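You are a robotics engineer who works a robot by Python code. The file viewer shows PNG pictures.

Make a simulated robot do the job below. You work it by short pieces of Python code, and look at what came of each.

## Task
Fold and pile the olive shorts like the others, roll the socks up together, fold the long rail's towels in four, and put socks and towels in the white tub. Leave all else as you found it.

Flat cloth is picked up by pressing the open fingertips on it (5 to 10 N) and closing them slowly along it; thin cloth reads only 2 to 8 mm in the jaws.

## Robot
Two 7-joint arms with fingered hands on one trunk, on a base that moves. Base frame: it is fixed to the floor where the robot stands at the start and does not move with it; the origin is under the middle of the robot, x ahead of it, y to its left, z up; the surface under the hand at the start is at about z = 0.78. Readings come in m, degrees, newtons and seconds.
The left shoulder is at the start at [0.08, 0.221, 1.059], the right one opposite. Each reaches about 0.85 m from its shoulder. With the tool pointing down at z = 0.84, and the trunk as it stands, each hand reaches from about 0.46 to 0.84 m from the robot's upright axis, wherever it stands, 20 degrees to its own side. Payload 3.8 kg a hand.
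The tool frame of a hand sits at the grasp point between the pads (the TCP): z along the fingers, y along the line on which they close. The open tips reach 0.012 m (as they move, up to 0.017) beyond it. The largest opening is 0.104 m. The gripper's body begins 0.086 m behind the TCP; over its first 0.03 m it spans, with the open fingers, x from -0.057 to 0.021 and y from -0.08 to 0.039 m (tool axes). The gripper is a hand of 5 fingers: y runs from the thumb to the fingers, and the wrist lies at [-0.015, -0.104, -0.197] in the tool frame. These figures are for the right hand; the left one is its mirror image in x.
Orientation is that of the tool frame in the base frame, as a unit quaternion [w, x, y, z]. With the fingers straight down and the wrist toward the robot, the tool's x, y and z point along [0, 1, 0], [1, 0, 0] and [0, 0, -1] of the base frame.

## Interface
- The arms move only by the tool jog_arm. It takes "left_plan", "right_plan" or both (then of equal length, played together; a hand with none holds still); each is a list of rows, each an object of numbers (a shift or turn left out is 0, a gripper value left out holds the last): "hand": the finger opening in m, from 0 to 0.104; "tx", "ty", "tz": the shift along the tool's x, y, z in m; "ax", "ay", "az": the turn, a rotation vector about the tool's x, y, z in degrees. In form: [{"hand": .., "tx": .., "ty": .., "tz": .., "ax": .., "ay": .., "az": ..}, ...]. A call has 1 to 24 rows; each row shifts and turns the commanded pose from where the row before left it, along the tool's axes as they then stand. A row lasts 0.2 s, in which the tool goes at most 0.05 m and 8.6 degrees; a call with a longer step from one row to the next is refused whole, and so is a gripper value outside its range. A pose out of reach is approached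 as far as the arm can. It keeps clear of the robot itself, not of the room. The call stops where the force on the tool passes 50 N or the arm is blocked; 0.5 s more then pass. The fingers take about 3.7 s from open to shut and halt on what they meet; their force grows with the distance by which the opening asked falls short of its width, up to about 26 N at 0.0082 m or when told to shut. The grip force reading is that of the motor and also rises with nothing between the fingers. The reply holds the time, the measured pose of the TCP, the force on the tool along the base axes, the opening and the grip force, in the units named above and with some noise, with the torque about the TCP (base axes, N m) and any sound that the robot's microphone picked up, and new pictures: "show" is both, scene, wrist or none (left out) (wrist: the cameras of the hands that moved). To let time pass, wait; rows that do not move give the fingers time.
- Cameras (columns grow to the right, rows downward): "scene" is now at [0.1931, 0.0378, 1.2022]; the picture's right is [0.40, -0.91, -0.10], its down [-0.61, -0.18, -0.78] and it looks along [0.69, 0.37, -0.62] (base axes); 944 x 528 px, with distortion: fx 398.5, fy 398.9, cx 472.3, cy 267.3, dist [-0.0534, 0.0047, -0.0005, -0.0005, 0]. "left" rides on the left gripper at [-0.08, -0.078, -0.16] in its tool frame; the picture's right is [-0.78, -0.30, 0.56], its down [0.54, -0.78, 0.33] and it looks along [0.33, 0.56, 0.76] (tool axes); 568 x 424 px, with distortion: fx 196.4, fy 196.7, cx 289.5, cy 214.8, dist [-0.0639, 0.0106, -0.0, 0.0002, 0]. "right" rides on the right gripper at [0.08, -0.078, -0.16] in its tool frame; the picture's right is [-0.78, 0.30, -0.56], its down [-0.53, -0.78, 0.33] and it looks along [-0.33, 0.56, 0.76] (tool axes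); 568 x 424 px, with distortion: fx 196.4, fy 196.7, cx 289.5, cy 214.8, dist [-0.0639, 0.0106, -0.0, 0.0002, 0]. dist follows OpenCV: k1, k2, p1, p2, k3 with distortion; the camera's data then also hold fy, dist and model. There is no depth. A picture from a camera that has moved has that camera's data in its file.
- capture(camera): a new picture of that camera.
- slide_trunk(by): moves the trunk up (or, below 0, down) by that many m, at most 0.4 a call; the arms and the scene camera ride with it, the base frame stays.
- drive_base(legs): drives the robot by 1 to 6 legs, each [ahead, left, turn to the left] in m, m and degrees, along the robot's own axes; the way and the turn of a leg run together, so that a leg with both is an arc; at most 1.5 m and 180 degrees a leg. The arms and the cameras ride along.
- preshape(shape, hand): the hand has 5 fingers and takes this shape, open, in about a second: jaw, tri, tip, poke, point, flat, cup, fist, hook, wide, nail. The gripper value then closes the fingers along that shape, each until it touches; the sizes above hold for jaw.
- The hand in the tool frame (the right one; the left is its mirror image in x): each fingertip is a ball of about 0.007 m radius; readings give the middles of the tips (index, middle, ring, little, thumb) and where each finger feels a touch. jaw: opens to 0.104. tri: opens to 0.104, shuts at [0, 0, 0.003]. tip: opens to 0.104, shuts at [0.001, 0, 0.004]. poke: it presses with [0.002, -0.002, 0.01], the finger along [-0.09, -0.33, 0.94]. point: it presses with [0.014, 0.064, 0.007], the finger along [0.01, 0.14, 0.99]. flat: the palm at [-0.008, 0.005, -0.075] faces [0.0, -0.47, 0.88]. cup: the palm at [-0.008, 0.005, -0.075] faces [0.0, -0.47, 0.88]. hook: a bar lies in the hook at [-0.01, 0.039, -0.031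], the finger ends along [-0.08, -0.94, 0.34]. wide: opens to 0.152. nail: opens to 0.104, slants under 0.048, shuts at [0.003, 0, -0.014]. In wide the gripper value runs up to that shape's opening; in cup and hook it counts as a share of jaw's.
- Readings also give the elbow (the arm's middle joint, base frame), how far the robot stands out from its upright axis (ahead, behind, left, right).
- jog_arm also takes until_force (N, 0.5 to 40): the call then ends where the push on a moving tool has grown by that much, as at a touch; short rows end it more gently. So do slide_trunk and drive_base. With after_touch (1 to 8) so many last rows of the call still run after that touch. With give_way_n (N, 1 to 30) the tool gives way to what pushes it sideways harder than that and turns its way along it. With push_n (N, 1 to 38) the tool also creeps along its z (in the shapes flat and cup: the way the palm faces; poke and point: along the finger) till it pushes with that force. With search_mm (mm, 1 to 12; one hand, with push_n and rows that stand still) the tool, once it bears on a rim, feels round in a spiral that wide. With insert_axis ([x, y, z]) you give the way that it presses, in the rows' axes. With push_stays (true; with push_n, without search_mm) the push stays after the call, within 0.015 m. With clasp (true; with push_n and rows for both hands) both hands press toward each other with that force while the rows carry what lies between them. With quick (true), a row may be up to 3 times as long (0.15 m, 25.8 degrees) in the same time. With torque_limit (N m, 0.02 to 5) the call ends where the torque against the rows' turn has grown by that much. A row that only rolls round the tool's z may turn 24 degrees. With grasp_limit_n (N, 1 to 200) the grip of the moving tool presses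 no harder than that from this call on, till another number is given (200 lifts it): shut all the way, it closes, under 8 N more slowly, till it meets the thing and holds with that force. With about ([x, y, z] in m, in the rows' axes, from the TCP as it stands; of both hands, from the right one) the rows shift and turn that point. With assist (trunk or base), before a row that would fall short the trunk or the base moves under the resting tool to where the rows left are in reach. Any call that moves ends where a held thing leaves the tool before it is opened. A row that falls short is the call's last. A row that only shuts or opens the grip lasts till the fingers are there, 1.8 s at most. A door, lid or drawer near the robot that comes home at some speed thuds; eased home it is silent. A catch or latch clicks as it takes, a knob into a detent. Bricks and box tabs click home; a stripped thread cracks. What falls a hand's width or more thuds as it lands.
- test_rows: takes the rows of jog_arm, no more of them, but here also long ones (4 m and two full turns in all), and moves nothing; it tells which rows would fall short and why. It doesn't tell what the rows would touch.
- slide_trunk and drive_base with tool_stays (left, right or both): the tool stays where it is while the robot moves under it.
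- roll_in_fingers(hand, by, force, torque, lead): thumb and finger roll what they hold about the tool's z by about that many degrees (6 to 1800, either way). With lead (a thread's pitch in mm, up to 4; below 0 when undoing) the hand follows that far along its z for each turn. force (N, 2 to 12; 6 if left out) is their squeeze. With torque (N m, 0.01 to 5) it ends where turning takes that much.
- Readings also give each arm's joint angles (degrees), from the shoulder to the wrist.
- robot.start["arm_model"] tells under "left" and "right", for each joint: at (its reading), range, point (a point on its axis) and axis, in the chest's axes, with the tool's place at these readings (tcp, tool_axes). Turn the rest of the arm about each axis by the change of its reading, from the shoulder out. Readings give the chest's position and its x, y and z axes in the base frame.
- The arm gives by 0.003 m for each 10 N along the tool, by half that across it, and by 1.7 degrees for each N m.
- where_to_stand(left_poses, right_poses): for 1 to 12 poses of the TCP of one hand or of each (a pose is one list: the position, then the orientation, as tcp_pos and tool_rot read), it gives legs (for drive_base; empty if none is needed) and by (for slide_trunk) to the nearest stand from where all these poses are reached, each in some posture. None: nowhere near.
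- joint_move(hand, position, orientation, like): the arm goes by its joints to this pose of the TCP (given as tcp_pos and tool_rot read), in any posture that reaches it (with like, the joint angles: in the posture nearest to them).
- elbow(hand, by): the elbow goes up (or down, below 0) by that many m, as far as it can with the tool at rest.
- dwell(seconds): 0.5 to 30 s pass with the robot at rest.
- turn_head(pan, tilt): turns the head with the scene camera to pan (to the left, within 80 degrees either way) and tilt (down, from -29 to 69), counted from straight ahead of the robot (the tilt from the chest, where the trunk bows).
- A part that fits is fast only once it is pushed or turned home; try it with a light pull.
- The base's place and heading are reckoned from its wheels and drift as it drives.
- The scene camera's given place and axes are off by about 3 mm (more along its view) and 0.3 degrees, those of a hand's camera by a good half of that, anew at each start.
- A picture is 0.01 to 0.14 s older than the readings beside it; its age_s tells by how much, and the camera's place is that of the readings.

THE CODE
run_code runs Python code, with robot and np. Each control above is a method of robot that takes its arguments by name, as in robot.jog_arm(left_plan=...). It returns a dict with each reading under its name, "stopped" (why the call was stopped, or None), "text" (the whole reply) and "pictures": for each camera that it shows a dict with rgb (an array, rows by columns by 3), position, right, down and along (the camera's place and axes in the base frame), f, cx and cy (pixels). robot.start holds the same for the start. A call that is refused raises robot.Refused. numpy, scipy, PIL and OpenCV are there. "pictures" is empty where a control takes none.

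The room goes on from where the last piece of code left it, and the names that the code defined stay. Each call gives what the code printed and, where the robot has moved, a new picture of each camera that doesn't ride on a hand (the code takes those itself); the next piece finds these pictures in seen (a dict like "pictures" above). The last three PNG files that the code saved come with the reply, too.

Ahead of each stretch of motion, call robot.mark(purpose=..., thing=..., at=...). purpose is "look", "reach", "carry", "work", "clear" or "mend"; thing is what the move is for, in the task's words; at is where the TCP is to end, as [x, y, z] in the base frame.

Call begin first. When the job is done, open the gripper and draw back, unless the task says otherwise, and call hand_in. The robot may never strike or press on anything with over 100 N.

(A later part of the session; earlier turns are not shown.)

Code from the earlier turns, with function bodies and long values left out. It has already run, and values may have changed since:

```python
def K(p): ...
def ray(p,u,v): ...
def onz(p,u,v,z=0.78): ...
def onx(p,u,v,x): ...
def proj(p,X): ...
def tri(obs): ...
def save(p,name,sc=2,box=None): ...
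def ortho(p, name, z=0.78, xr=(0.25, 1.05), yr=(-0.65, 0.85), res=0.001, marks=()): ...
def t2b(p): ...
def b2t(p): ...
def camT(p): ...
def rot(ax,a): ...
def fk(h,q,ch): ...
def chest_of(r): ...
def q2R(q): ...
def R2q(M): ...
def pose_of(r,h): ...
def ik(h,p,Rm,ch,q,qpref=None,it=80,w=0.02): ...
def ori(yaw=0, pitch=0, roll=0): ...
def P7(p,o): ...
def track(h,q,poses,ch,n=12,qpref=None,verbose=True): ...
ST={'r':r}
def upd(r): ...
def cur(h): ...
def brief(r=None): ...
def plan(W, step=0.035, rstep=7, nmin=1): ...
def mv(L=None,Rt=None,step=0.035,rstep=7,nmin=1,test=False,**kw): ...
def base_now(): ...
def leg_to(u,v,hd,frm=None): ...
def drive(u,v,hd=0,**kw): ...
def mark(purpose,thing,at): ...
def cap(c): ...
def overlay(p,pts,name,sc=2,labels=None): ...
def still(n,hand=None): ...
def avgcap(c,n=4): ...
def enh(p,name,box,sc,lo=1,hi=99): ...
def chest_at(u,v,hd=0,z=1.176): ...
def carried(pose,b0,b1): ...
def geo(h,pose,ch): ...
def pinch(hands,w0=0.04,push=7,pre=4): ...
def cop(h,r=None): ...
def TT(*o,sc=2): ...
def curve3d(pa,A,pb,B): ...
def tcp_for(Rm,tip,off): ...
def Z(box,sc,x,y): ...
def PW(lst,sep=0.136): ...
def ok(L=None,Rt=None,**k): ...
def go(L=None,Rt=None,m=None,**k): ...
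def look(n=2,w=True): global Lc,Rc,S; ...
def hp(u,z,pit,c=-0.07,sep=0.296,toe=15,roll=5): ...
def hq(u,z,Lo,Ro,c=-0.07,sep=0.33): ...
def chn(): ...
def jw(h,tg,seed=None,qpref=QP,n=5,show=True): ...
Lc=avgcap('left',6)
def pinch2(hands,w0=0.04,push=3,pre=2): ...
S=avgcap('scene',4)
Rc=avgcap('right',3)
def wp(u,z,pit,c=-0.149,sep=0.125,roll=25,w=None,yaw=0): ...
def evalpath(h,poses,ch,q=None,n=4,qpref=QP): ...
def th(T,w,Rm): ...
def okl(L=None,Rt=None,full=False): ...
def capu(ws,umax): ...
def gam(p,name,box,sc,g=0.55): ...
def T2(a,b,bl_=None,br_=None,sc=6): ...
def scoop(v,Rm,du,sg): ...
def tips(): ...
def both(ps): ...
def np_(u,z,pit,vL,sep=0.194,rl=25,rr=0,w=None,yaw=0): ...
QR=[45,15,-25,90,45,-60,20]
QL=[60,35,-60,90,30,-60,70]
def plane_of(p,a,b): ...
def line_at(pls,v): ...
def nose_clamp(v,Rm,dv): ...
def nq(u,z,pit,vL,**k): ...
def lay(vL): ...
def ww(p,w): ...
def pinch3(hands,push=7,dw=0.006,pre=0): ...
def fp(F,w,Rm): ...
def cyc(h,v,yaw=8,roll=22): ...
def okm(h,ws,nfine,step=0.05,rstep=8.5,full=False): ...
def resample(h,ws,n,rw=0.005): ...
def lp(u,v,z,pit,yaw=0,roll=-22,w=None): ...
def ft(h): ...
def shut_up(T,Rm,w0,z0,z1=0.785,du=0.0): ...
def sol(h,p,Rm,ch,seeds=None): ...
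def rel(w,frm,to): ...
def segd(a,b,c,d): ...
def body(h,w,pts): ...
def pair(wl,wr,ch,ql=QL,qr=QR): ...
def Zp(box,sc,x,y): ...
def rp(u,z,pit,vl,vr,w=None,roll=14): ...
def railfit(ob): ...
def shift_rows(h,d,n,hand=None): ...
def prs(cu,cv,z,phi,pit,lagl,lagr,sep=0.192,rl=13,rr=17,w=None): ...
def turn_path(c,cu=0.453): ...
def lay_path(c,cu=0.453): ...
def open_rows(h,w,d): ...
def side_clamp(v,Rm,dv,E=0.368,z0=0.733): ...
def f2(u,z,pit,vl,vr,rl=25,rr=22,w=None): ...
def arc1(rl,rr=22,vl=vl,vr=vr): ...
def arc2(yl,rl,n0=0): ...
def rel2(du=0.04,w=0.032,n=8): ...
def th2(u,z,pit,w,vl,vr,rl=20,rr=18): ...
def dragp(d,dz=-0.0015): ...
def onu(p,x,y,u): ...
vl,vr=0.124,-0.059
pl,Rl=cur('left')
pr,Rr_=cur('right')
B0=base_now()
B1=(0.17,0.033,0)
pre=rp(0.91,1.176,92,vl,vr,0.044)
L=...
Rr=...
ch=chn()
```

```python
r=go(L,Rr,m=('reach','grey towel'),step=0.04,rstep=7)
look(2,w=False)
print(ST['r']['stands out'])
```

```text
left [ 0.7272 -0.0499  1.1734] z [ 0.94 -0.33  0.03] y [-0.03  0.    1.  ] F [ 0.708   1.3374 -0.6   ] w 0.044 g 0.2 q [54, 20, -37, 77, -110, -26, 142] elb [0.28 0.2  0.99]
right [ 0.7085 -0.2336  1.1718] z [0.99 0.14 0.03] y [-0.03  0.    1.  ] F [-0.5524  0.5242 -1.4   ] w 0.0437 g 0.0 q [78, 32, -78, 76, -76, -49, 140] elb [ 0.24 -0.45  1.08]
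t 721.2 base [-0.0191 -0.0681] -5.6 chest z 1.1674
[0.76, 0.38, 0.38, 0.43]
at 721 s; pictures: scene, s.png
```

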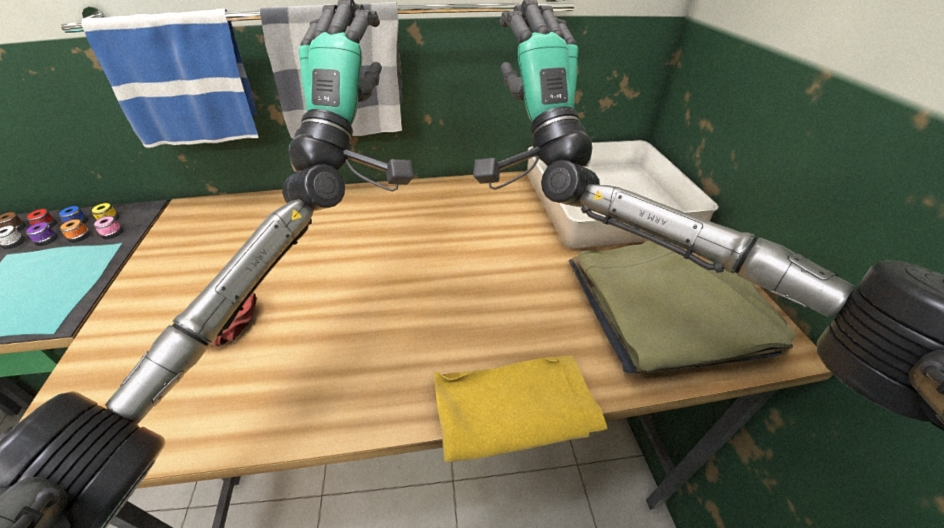

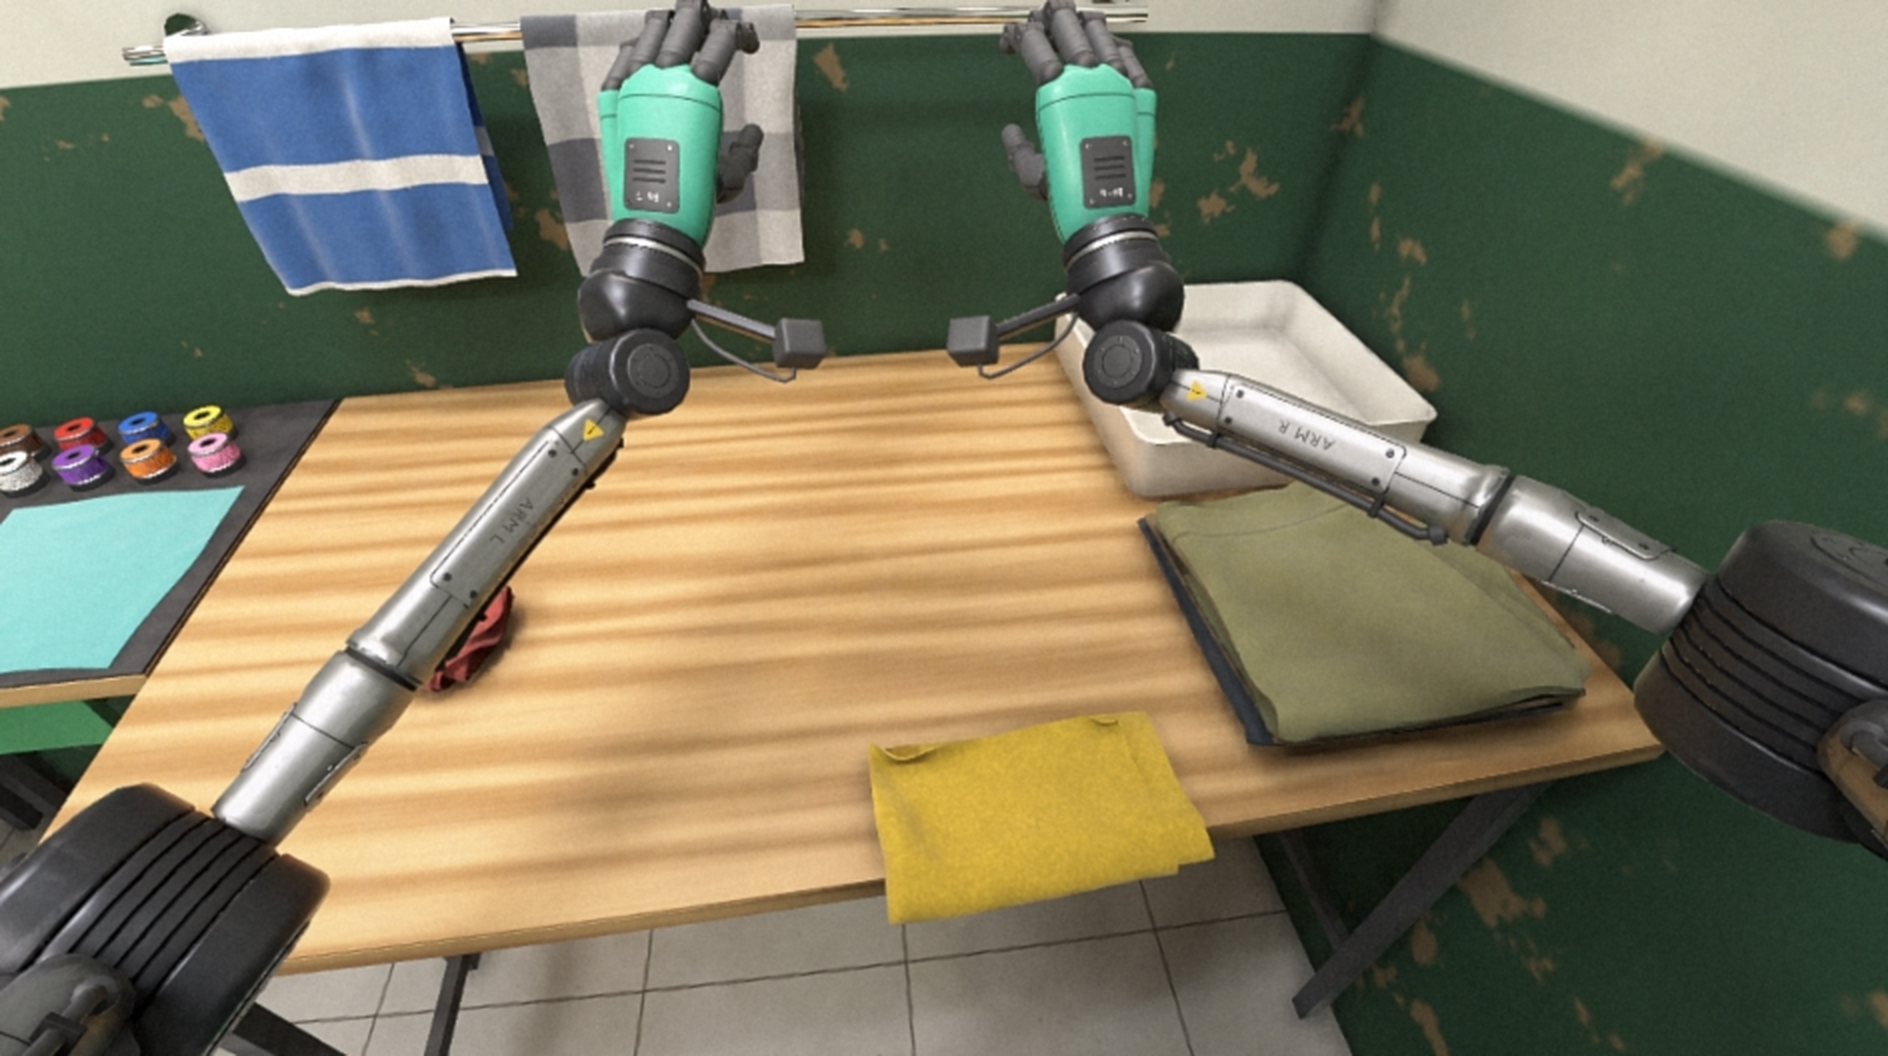

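```python
mark('reach','grey towel',(0.91,0.124,1.176))
r=drive(0.175,0.033,0);print(r['stopped']);brief()
look(3)
```

```text
None
left [0.9171 0.1241 1.1726] z [ 0.97 -0.24  0.03] y [-0.03 -0.    1.  ] F [ 0.6836  1.5597 -0.7   ] w 0.044 g 0.1 q [54, 20, -37, 77, -110, -26, 142] elb [0.45 0.33 0.99]
right [ 0.917  -0.0599  1.1713] z [0.97 0.24 0.03] y [-0.03 -0.    1.  ] F [-0.3302  0.5486 -1.4   ] w 0.0437 g 0.0 q [78, 32, -78, 76, -76, -49, 140] elb [ 0.47 -0.32  1.08]
t 723.9 base [0.1751 0.0307] -0.4 chest z 1.1673
at 724 s; pictures: scene, s.png, l.png, r.png
```

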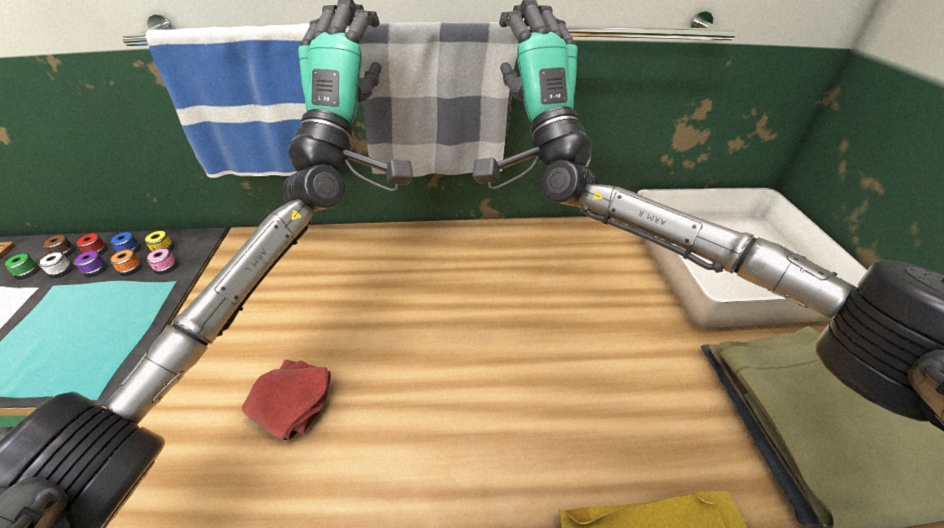

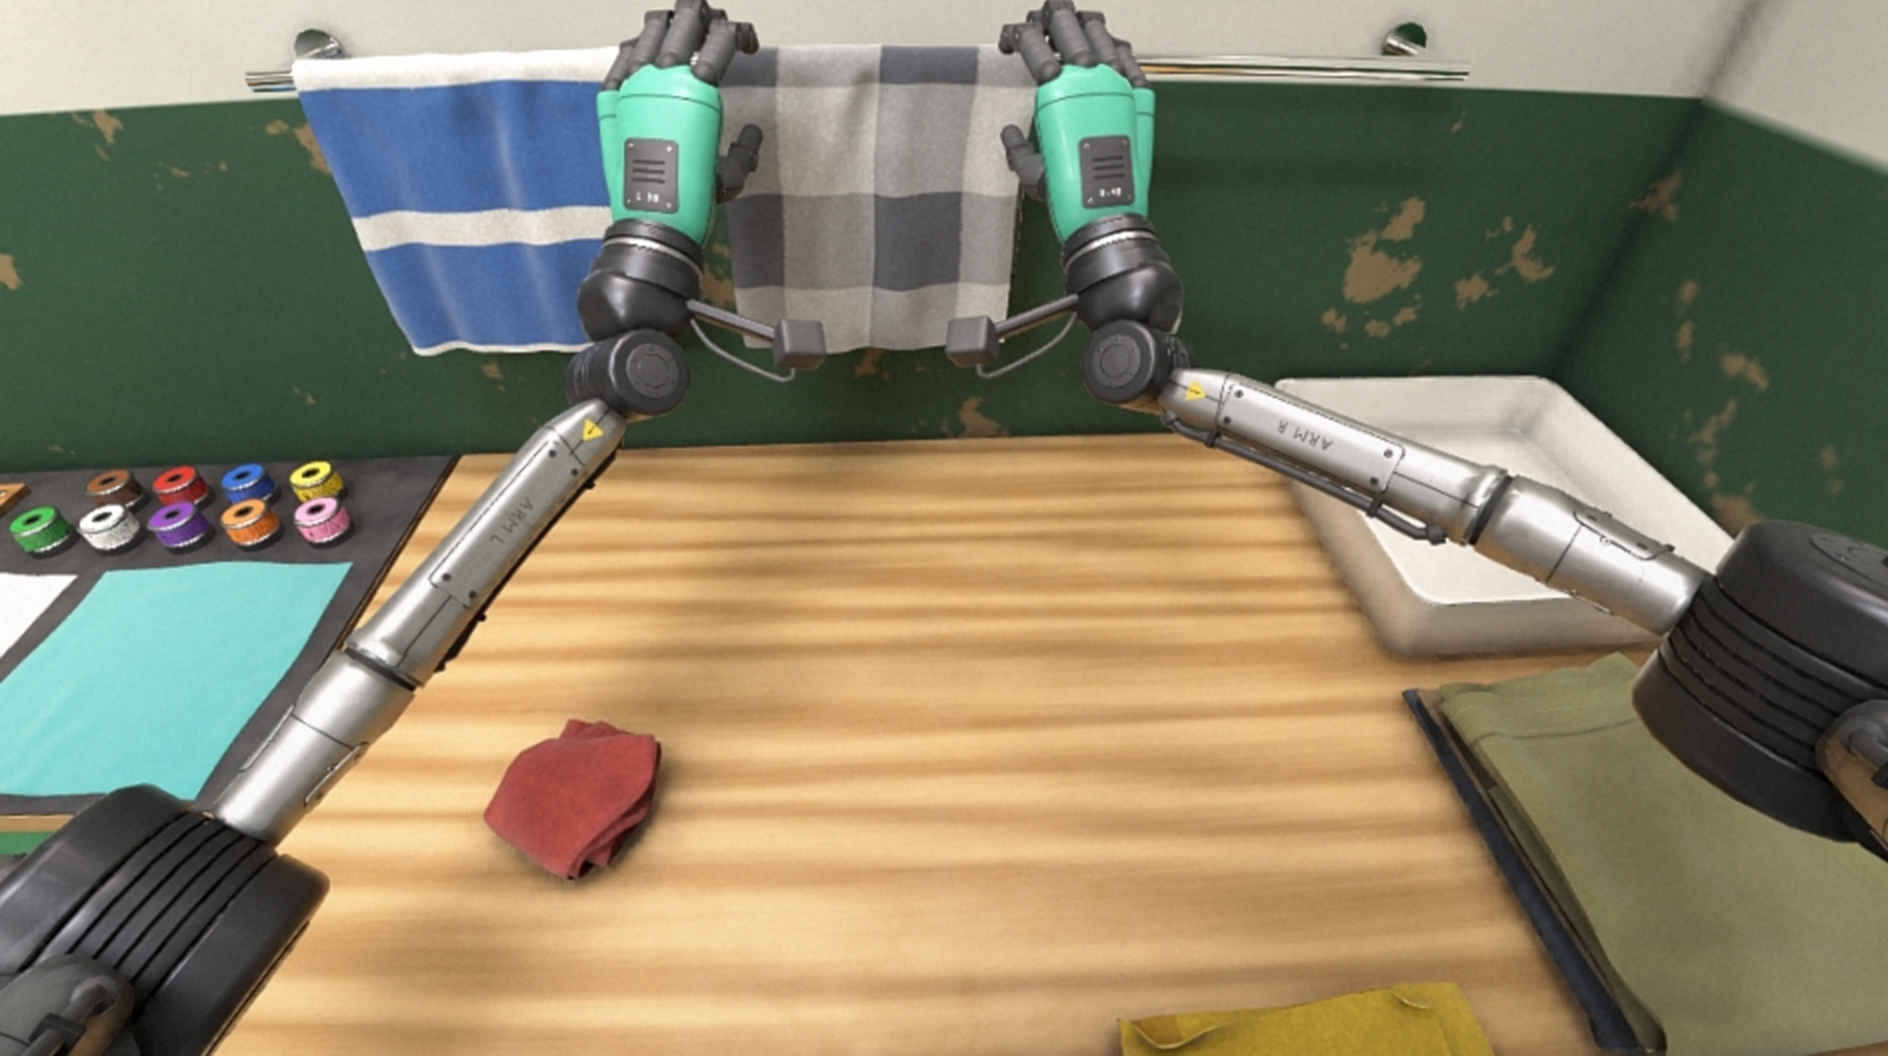

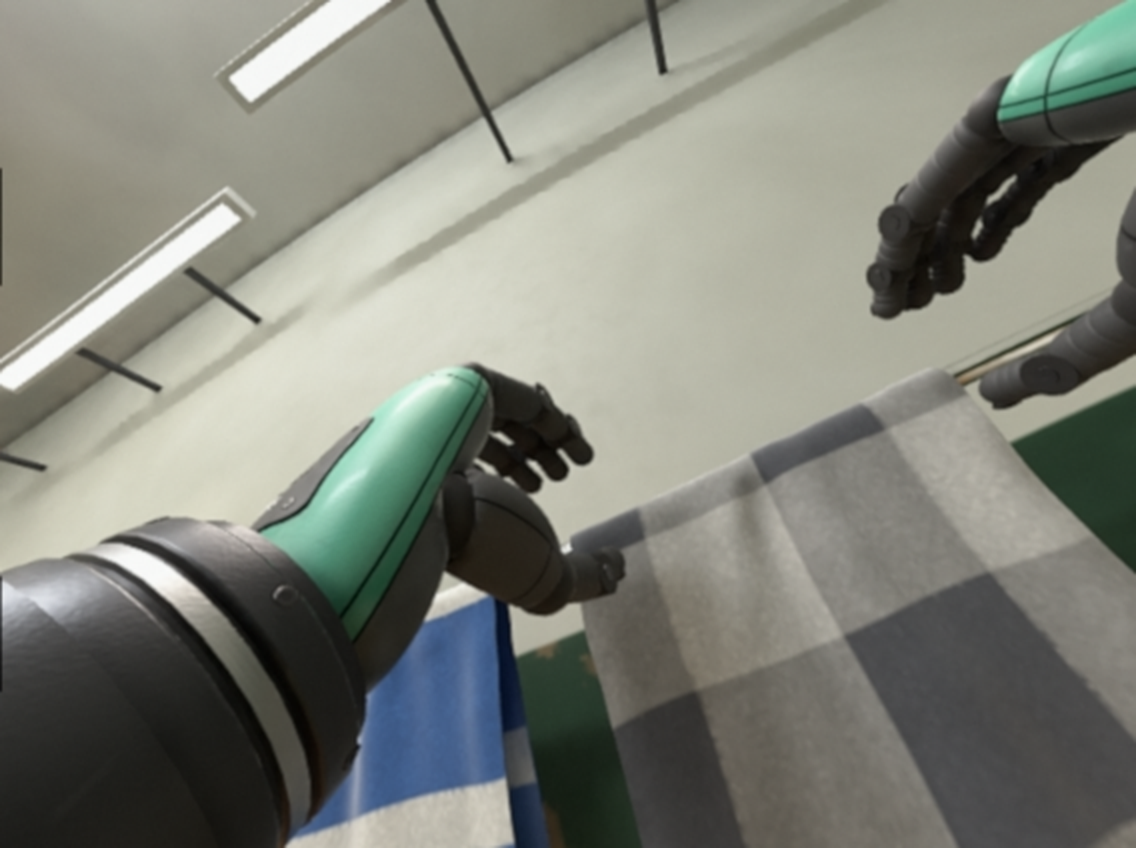

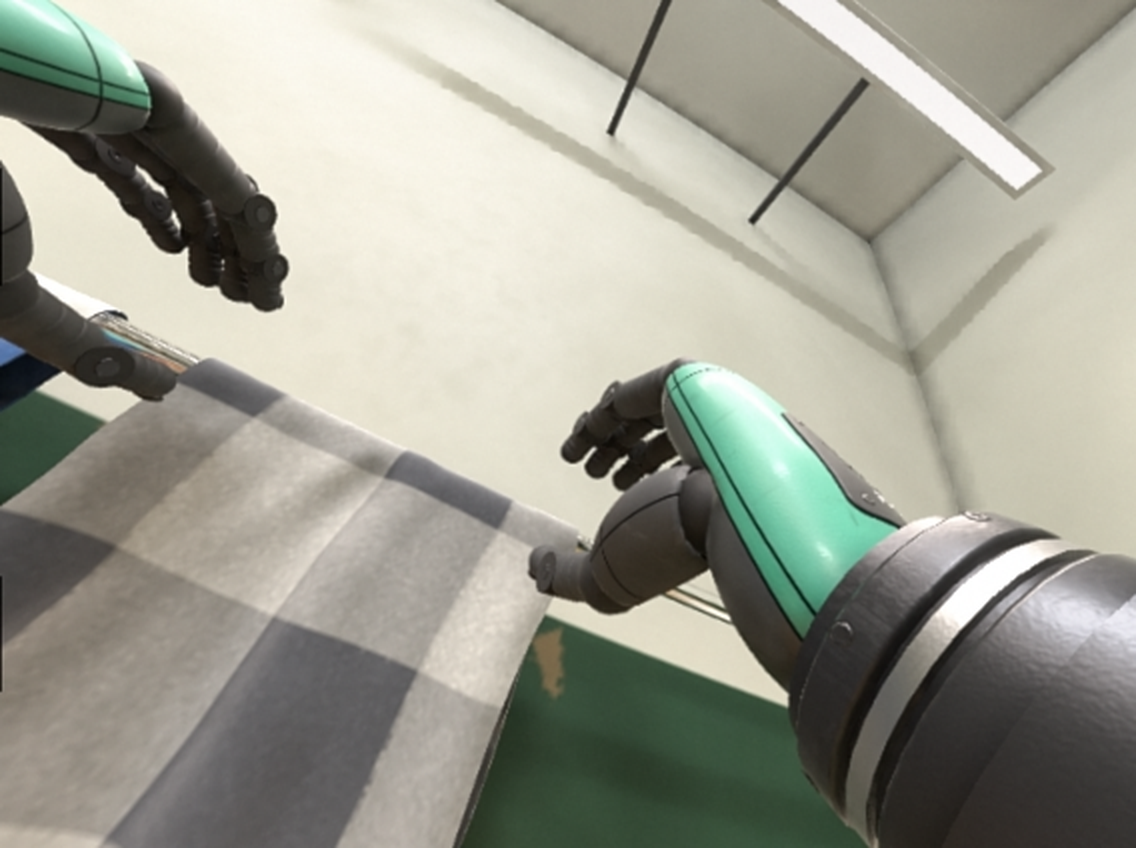

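```python
TT((Lc,645,540),(Rc,256,416),(S,778,85))
TT((Lc,764,485),(Rc,388,475),(S,880,83))
TT((Lc,885,430),(Rc,498,527),(S,977,85))
TT((Lc,572,540),(Rc,210,358))
TT((Lc,935,368),(Rc,578,525))
TT((Lc,845,636),(Rc,275,617),(S,876,195))
railfit([(S,(1300/2,59/2),-1),(S,(1300/2,82/2),1),(Rc,(160/2,338/2),-1),(Rc,(700/2,602/2),-1),(Rc,(700/2,613/2),1),(Lc,(1000/2,352/2),-1)])
gam(Rc,'a.png',(30,130,180,230),8,1.0);gam(Lc,'b.png',(430,130,568,230),8,1.0)
```

```text
[0.9712 0.1102 1.1619] [[-0.1, -1.0], [1.0, 0.8], [-1.0, 0.8]]
   [0.9746 0.0349 1.1634] [[0.8, -1.1], [-1.0, 0.9], [-0.6, -0.5]]
   [ 0.9733 -0.0361  1.162 ] [[0.9, -0.9], [0.1, 1.1], [-1.1, -0.6]]
   [0.9671 0.1514 1.1785] [[-0.3, -0.7], [-0.5, 0.7]]
   [ 0.9739 -0.0815  1.1834] [[-0.8, -1.4], [-0.6, 1.3]]
   [0.973  0.0417 1.0815] [[1.2, 0.6], [0.7, -0.5], [-0.5, -0.2]]
[ 0.9812  1.1715 -0.0062] [-0.0017  0.0015 -0.0045  0.0043 -0.0015  0.0019]
at 724 s; pictures: a.png, b.png
```

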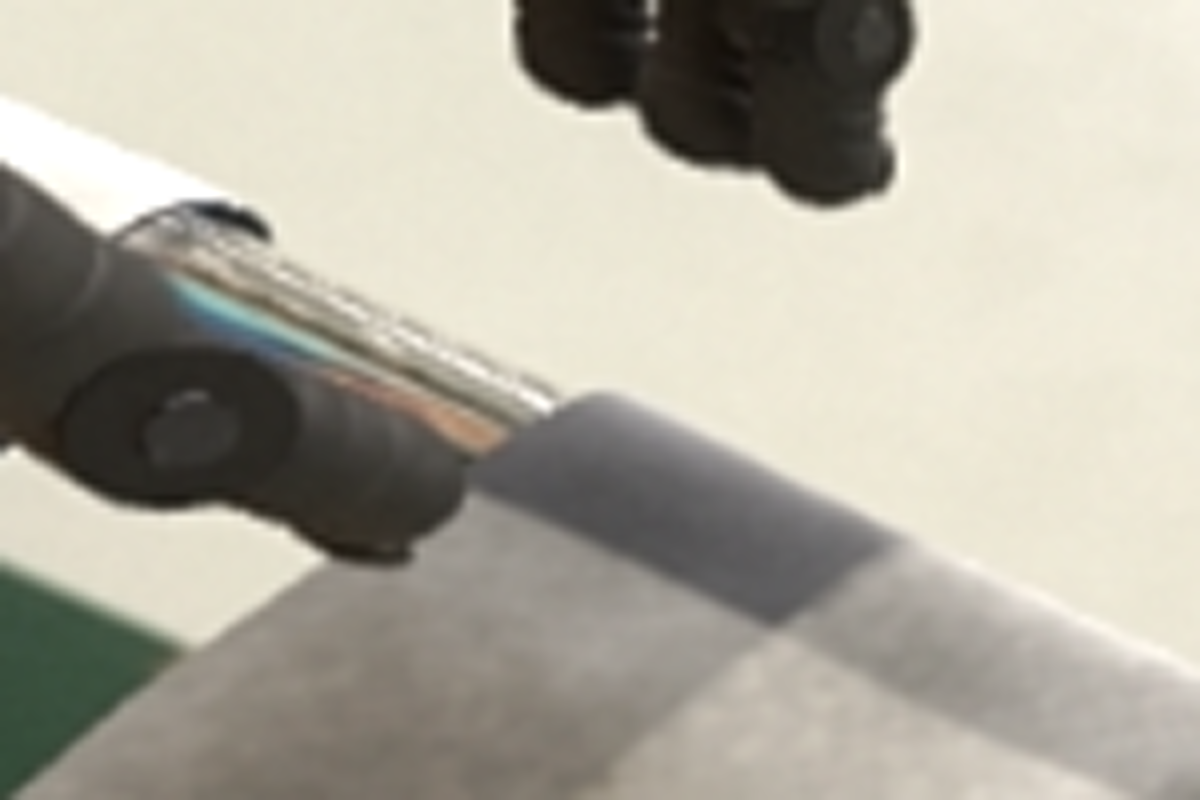

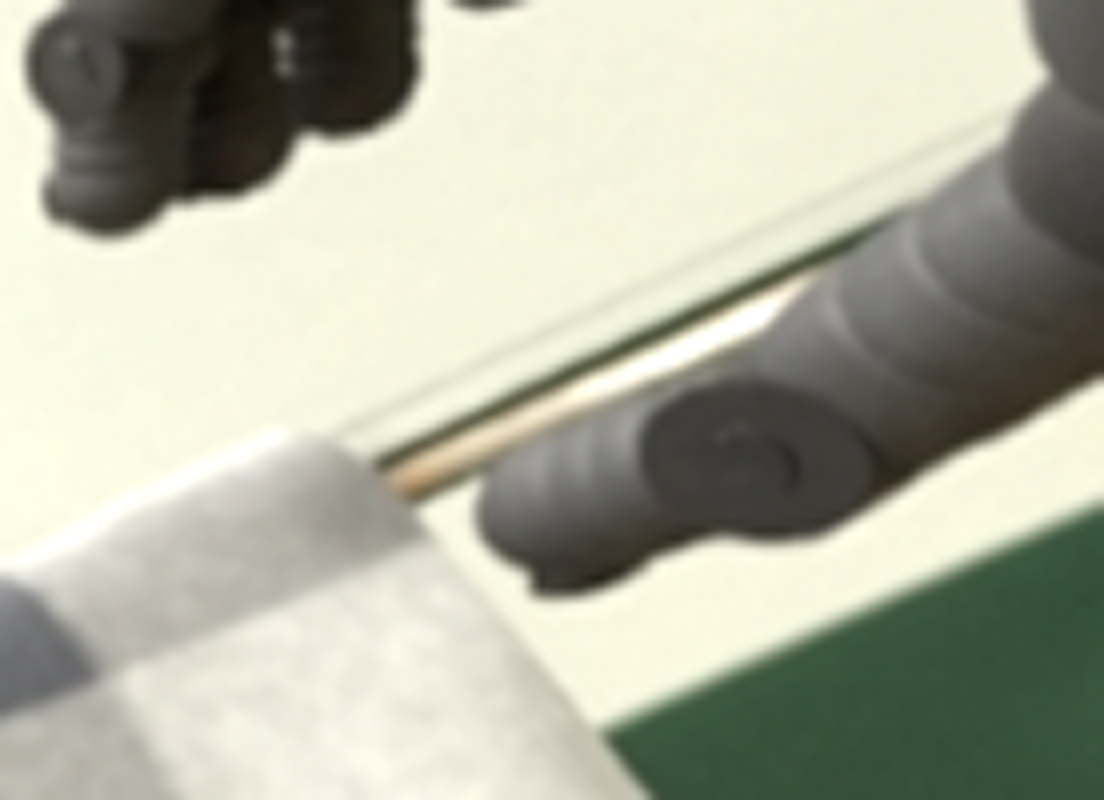

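```python
vl,vr=0.123,-0.055
L,Rr=both([rp(0.95,1.176,92,vl,vr,0.040),rp(0.972,1.176,92,vl,vr,0.036),rp(0.988,1.176,92,vl,vr,0.032)])
r=go(L,Rr,m=('reach','grey towel'),step=0.008,until_force=6)
tips();look(2)
```

```text
left [0.9869 0.1227 1.1763] z [ 0.97 -0.24  0.03] y [-0.03  0.    1.  ] F [ 0.2043  1.4171 -0.7   ] w 0.0311 g 0.1 q [72, 13, -50, 48, -118, -34, 162] elb [0.49 0.3  1.05]
right [ 0.9864 -0.056   1.1766] z [0.97 0.24 0.03] y [-0.03 -0.    1.  ] F [-0.6809  0.4651 -1.4   ] w 0.0319 g 0.1 q [84, 17, -81, 47, -86, -46, 159] elb [ 0.5  -0.25  1.1 ]
t 727.9 base [0.175  0.0307] -0.4 chest z 1.167
left_fingertips: [[-0.0058, 0.0232, 0.0047], [0.0114, 0.024, 0.0037], [0.029, 0.0241, -0.0003], [0.042, 0.0246, -0.0119], [0.0008, -0.024, 0.0025]]
right_fingertips: [[0.0061, 0.023, 0.0036], [-0.0107, 0.024, 0.0042], [-0.028, 0.0234, 0.0014], [-0.0417, 0.0246, -0.0111], [0.0003, -0.0234, 0.0038]]
at 729 s; pictures: scene, s.png, l.png, r.png
```

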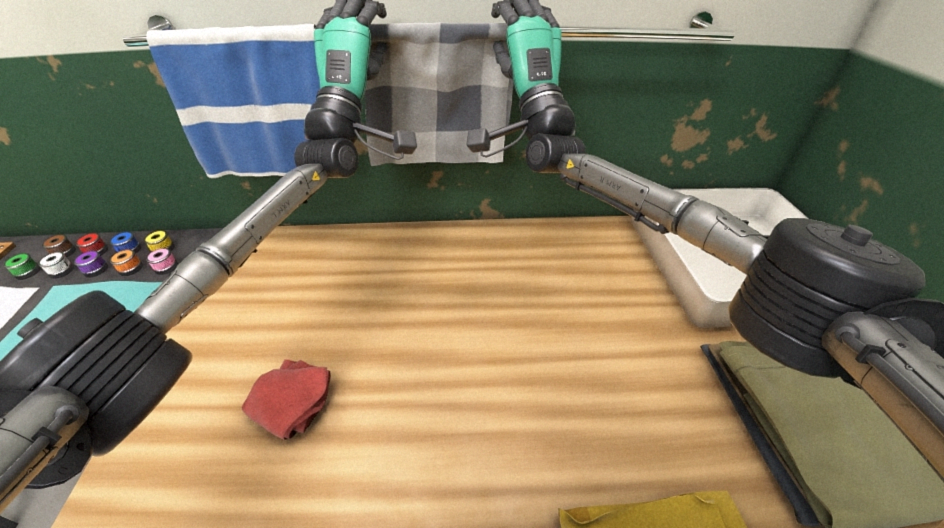

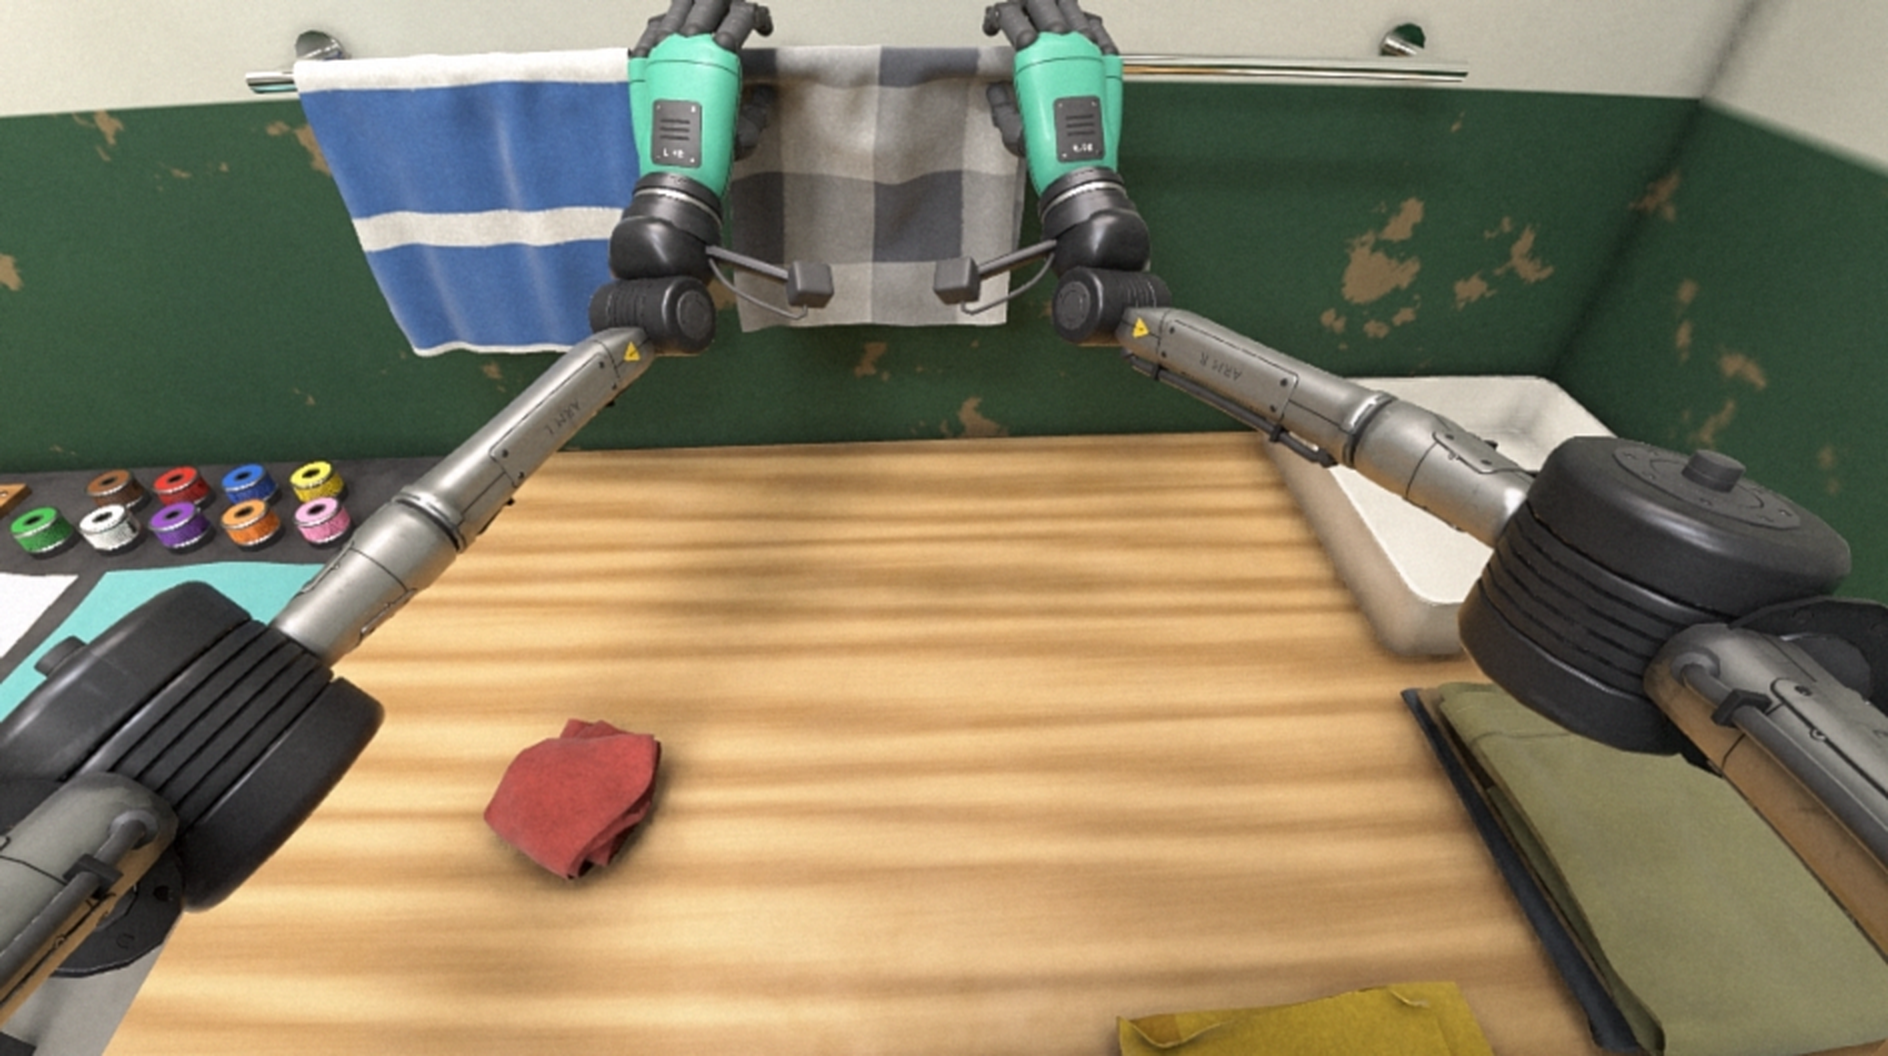

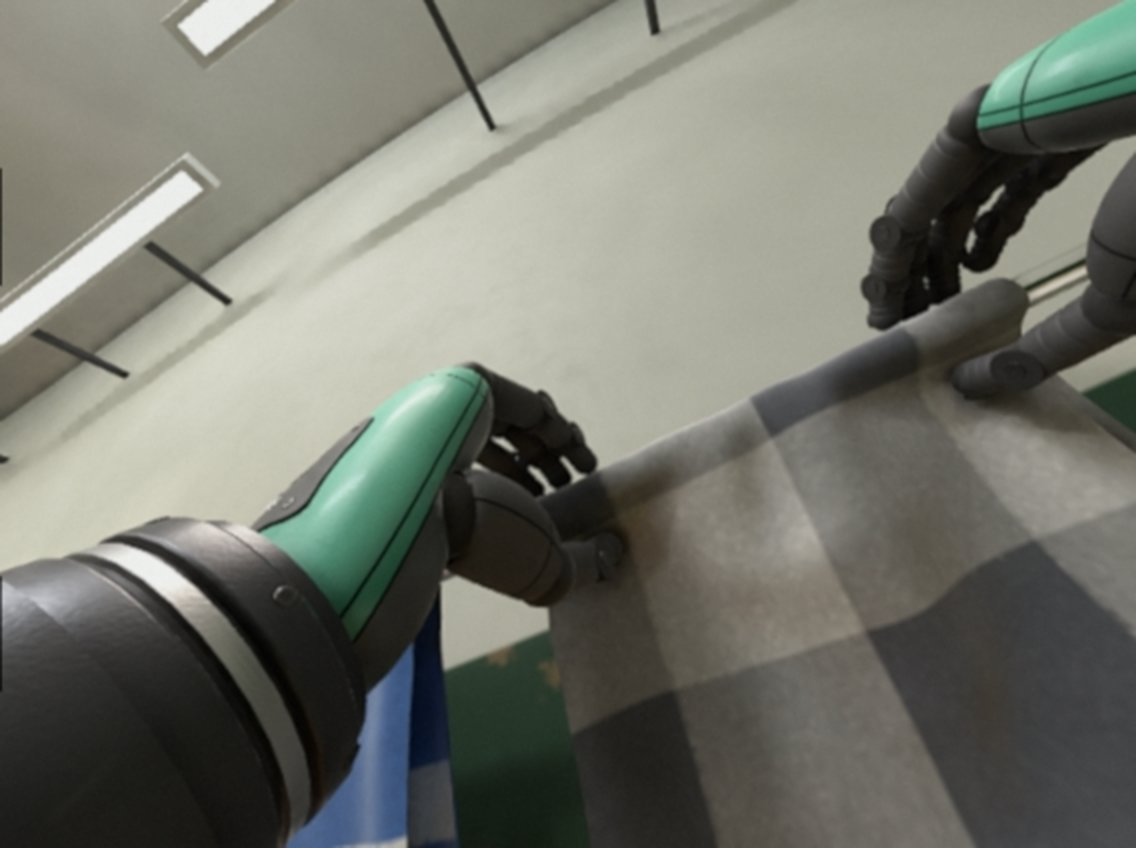

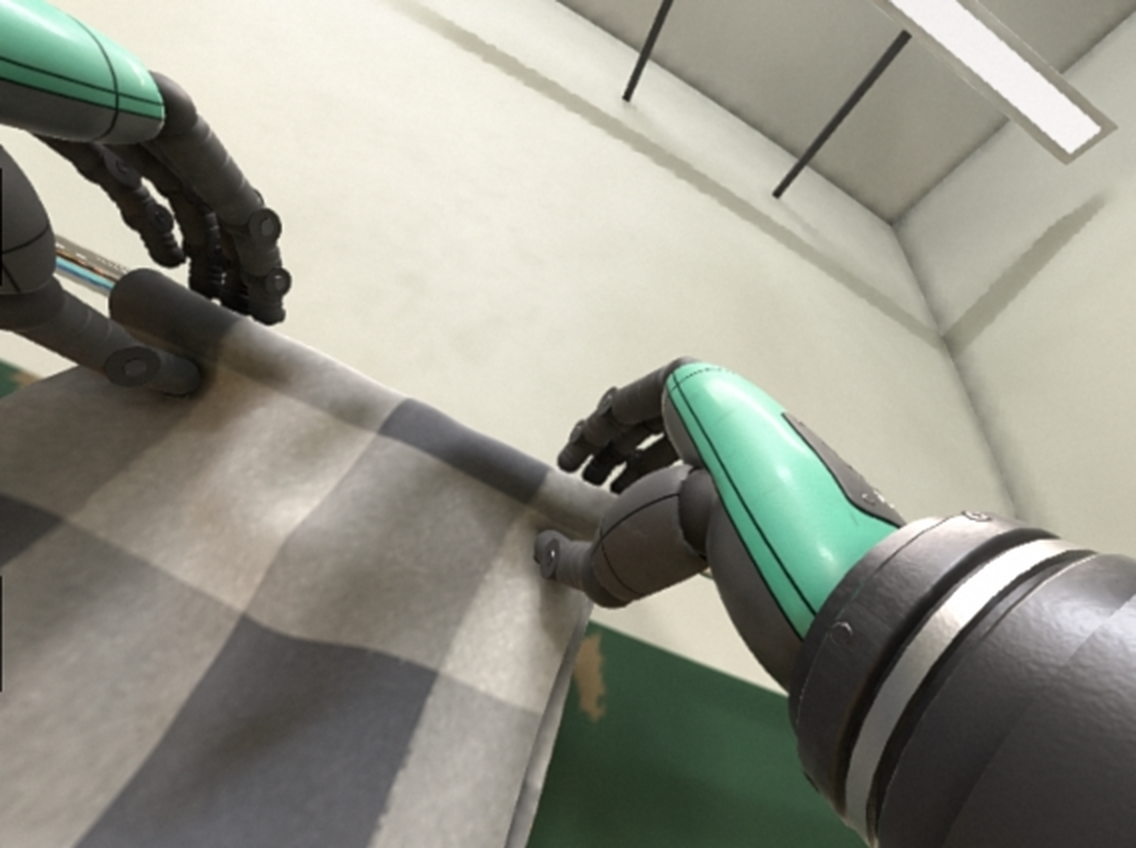

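```python
mark('work','grey towel',(0.957,0.123,1.176))
r=upd(robot.jog_arm(left_plan=still(3,0.0),right_plan=still(3,0.0),grasp_limit_n=8));print(r['stopped']);brief();tips()
r=upd(robot.jog_arm(left_plan=shift_rows('left',(-0.030,0,0),15,0.0),right_plan=shift_rows('right',(-0.030,0,0),15,0.0)));print(r['stopped']);brief();tips()
look(2)
```

```text
None
left [0.988  0.1227 1.1779] z [ 0.97 -0.24  0.03] y [-0.03 -0.    1.  ] F [3.6425 2.0645 1.6   ] w 0.0 g 7.7 q [72, 13, -50, 48, -118, -34, 163] elb [0.49 0.3  1.06]
right [ 0.9872 -0.0562  1.1789] z [0.97 0.24 0.03] y [-0.03  0.    1.  ] F [2.2227 0.244  3.3   ] w 0.0076 g 7.9 q [84, 17, -81, 46, -87, -46, 159] elb [ 0.5  -0.25  1.1 ]
t 731.2 base [0.175  0.0307] -0.4 chest z 1.167
  | right_touch: [-, -, -, [-0.0421, 0.0054, -0.0133], -]
left_fingertips: [[-0.0067, 0.0109, 0.0054], [0.0117, 0.0066, 0.0066], [0.0282, 0.0065, 0.0018], [0.0431, 0.0129, -0.0122], [-0.0005, -0.0148, 0.0041]]
right_fingertips: [[0.0063, 0.0108, 0.0051], [-0.0109, 0.0065, 0.005], [-0.028, 0.0069, 0.0007], [-0.0429, 0.0111, -0.0118], [0.0001, -0.0154, 0.0031]]
right_touch: [-, -, -, [-0.0421, 0.0054, -0.0133], -]
None
left [0.9576 0.1223 1.1775] z [ 0.97 -0.24  0.03] y [-0.03 -0.    1.  ] F [ 0.5898  1.5944 -0.5   ] w 0.0 g 7.9 q [64, 17, -45, 62, -113, -30, 153] elb [0.47 0.32 1.03]
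right [ 0.9569 -0.0555  1.1777] z [0.97 0.24 0.03] y [-0.03 -0.    1.  ] F [-0.5871  0.4304 -1.7   ] w 0.0011 g 8.3 q [81, 24, -78, 61, -82, -46, 148] elb [ 0.49 -0.29  1.09]
t 734.7 base [0.1751 0.0307] -0.4 chest z 1.167
left_fingertips: [[-0.0057, 0.0045, 0.0034], [0.0112, 0.0027, 0.0044], [0.0271, 0.0007, -0.0001], [0.0417, 0.0121, -0.0115], [0.0005, -0.0093, 0.0025]]
right_fingertips: [[0.0057, 0.0061, 0.0042], [-0.0112, 0.0029, 0.004], [-0.0281, 0.0048, -0.001], [-0.0425, 0.0103, -0.0132], [0.0008, -0.0095, 0.0023]]
at 736 s; pictures: scene, s.png, l.png, r.png
```

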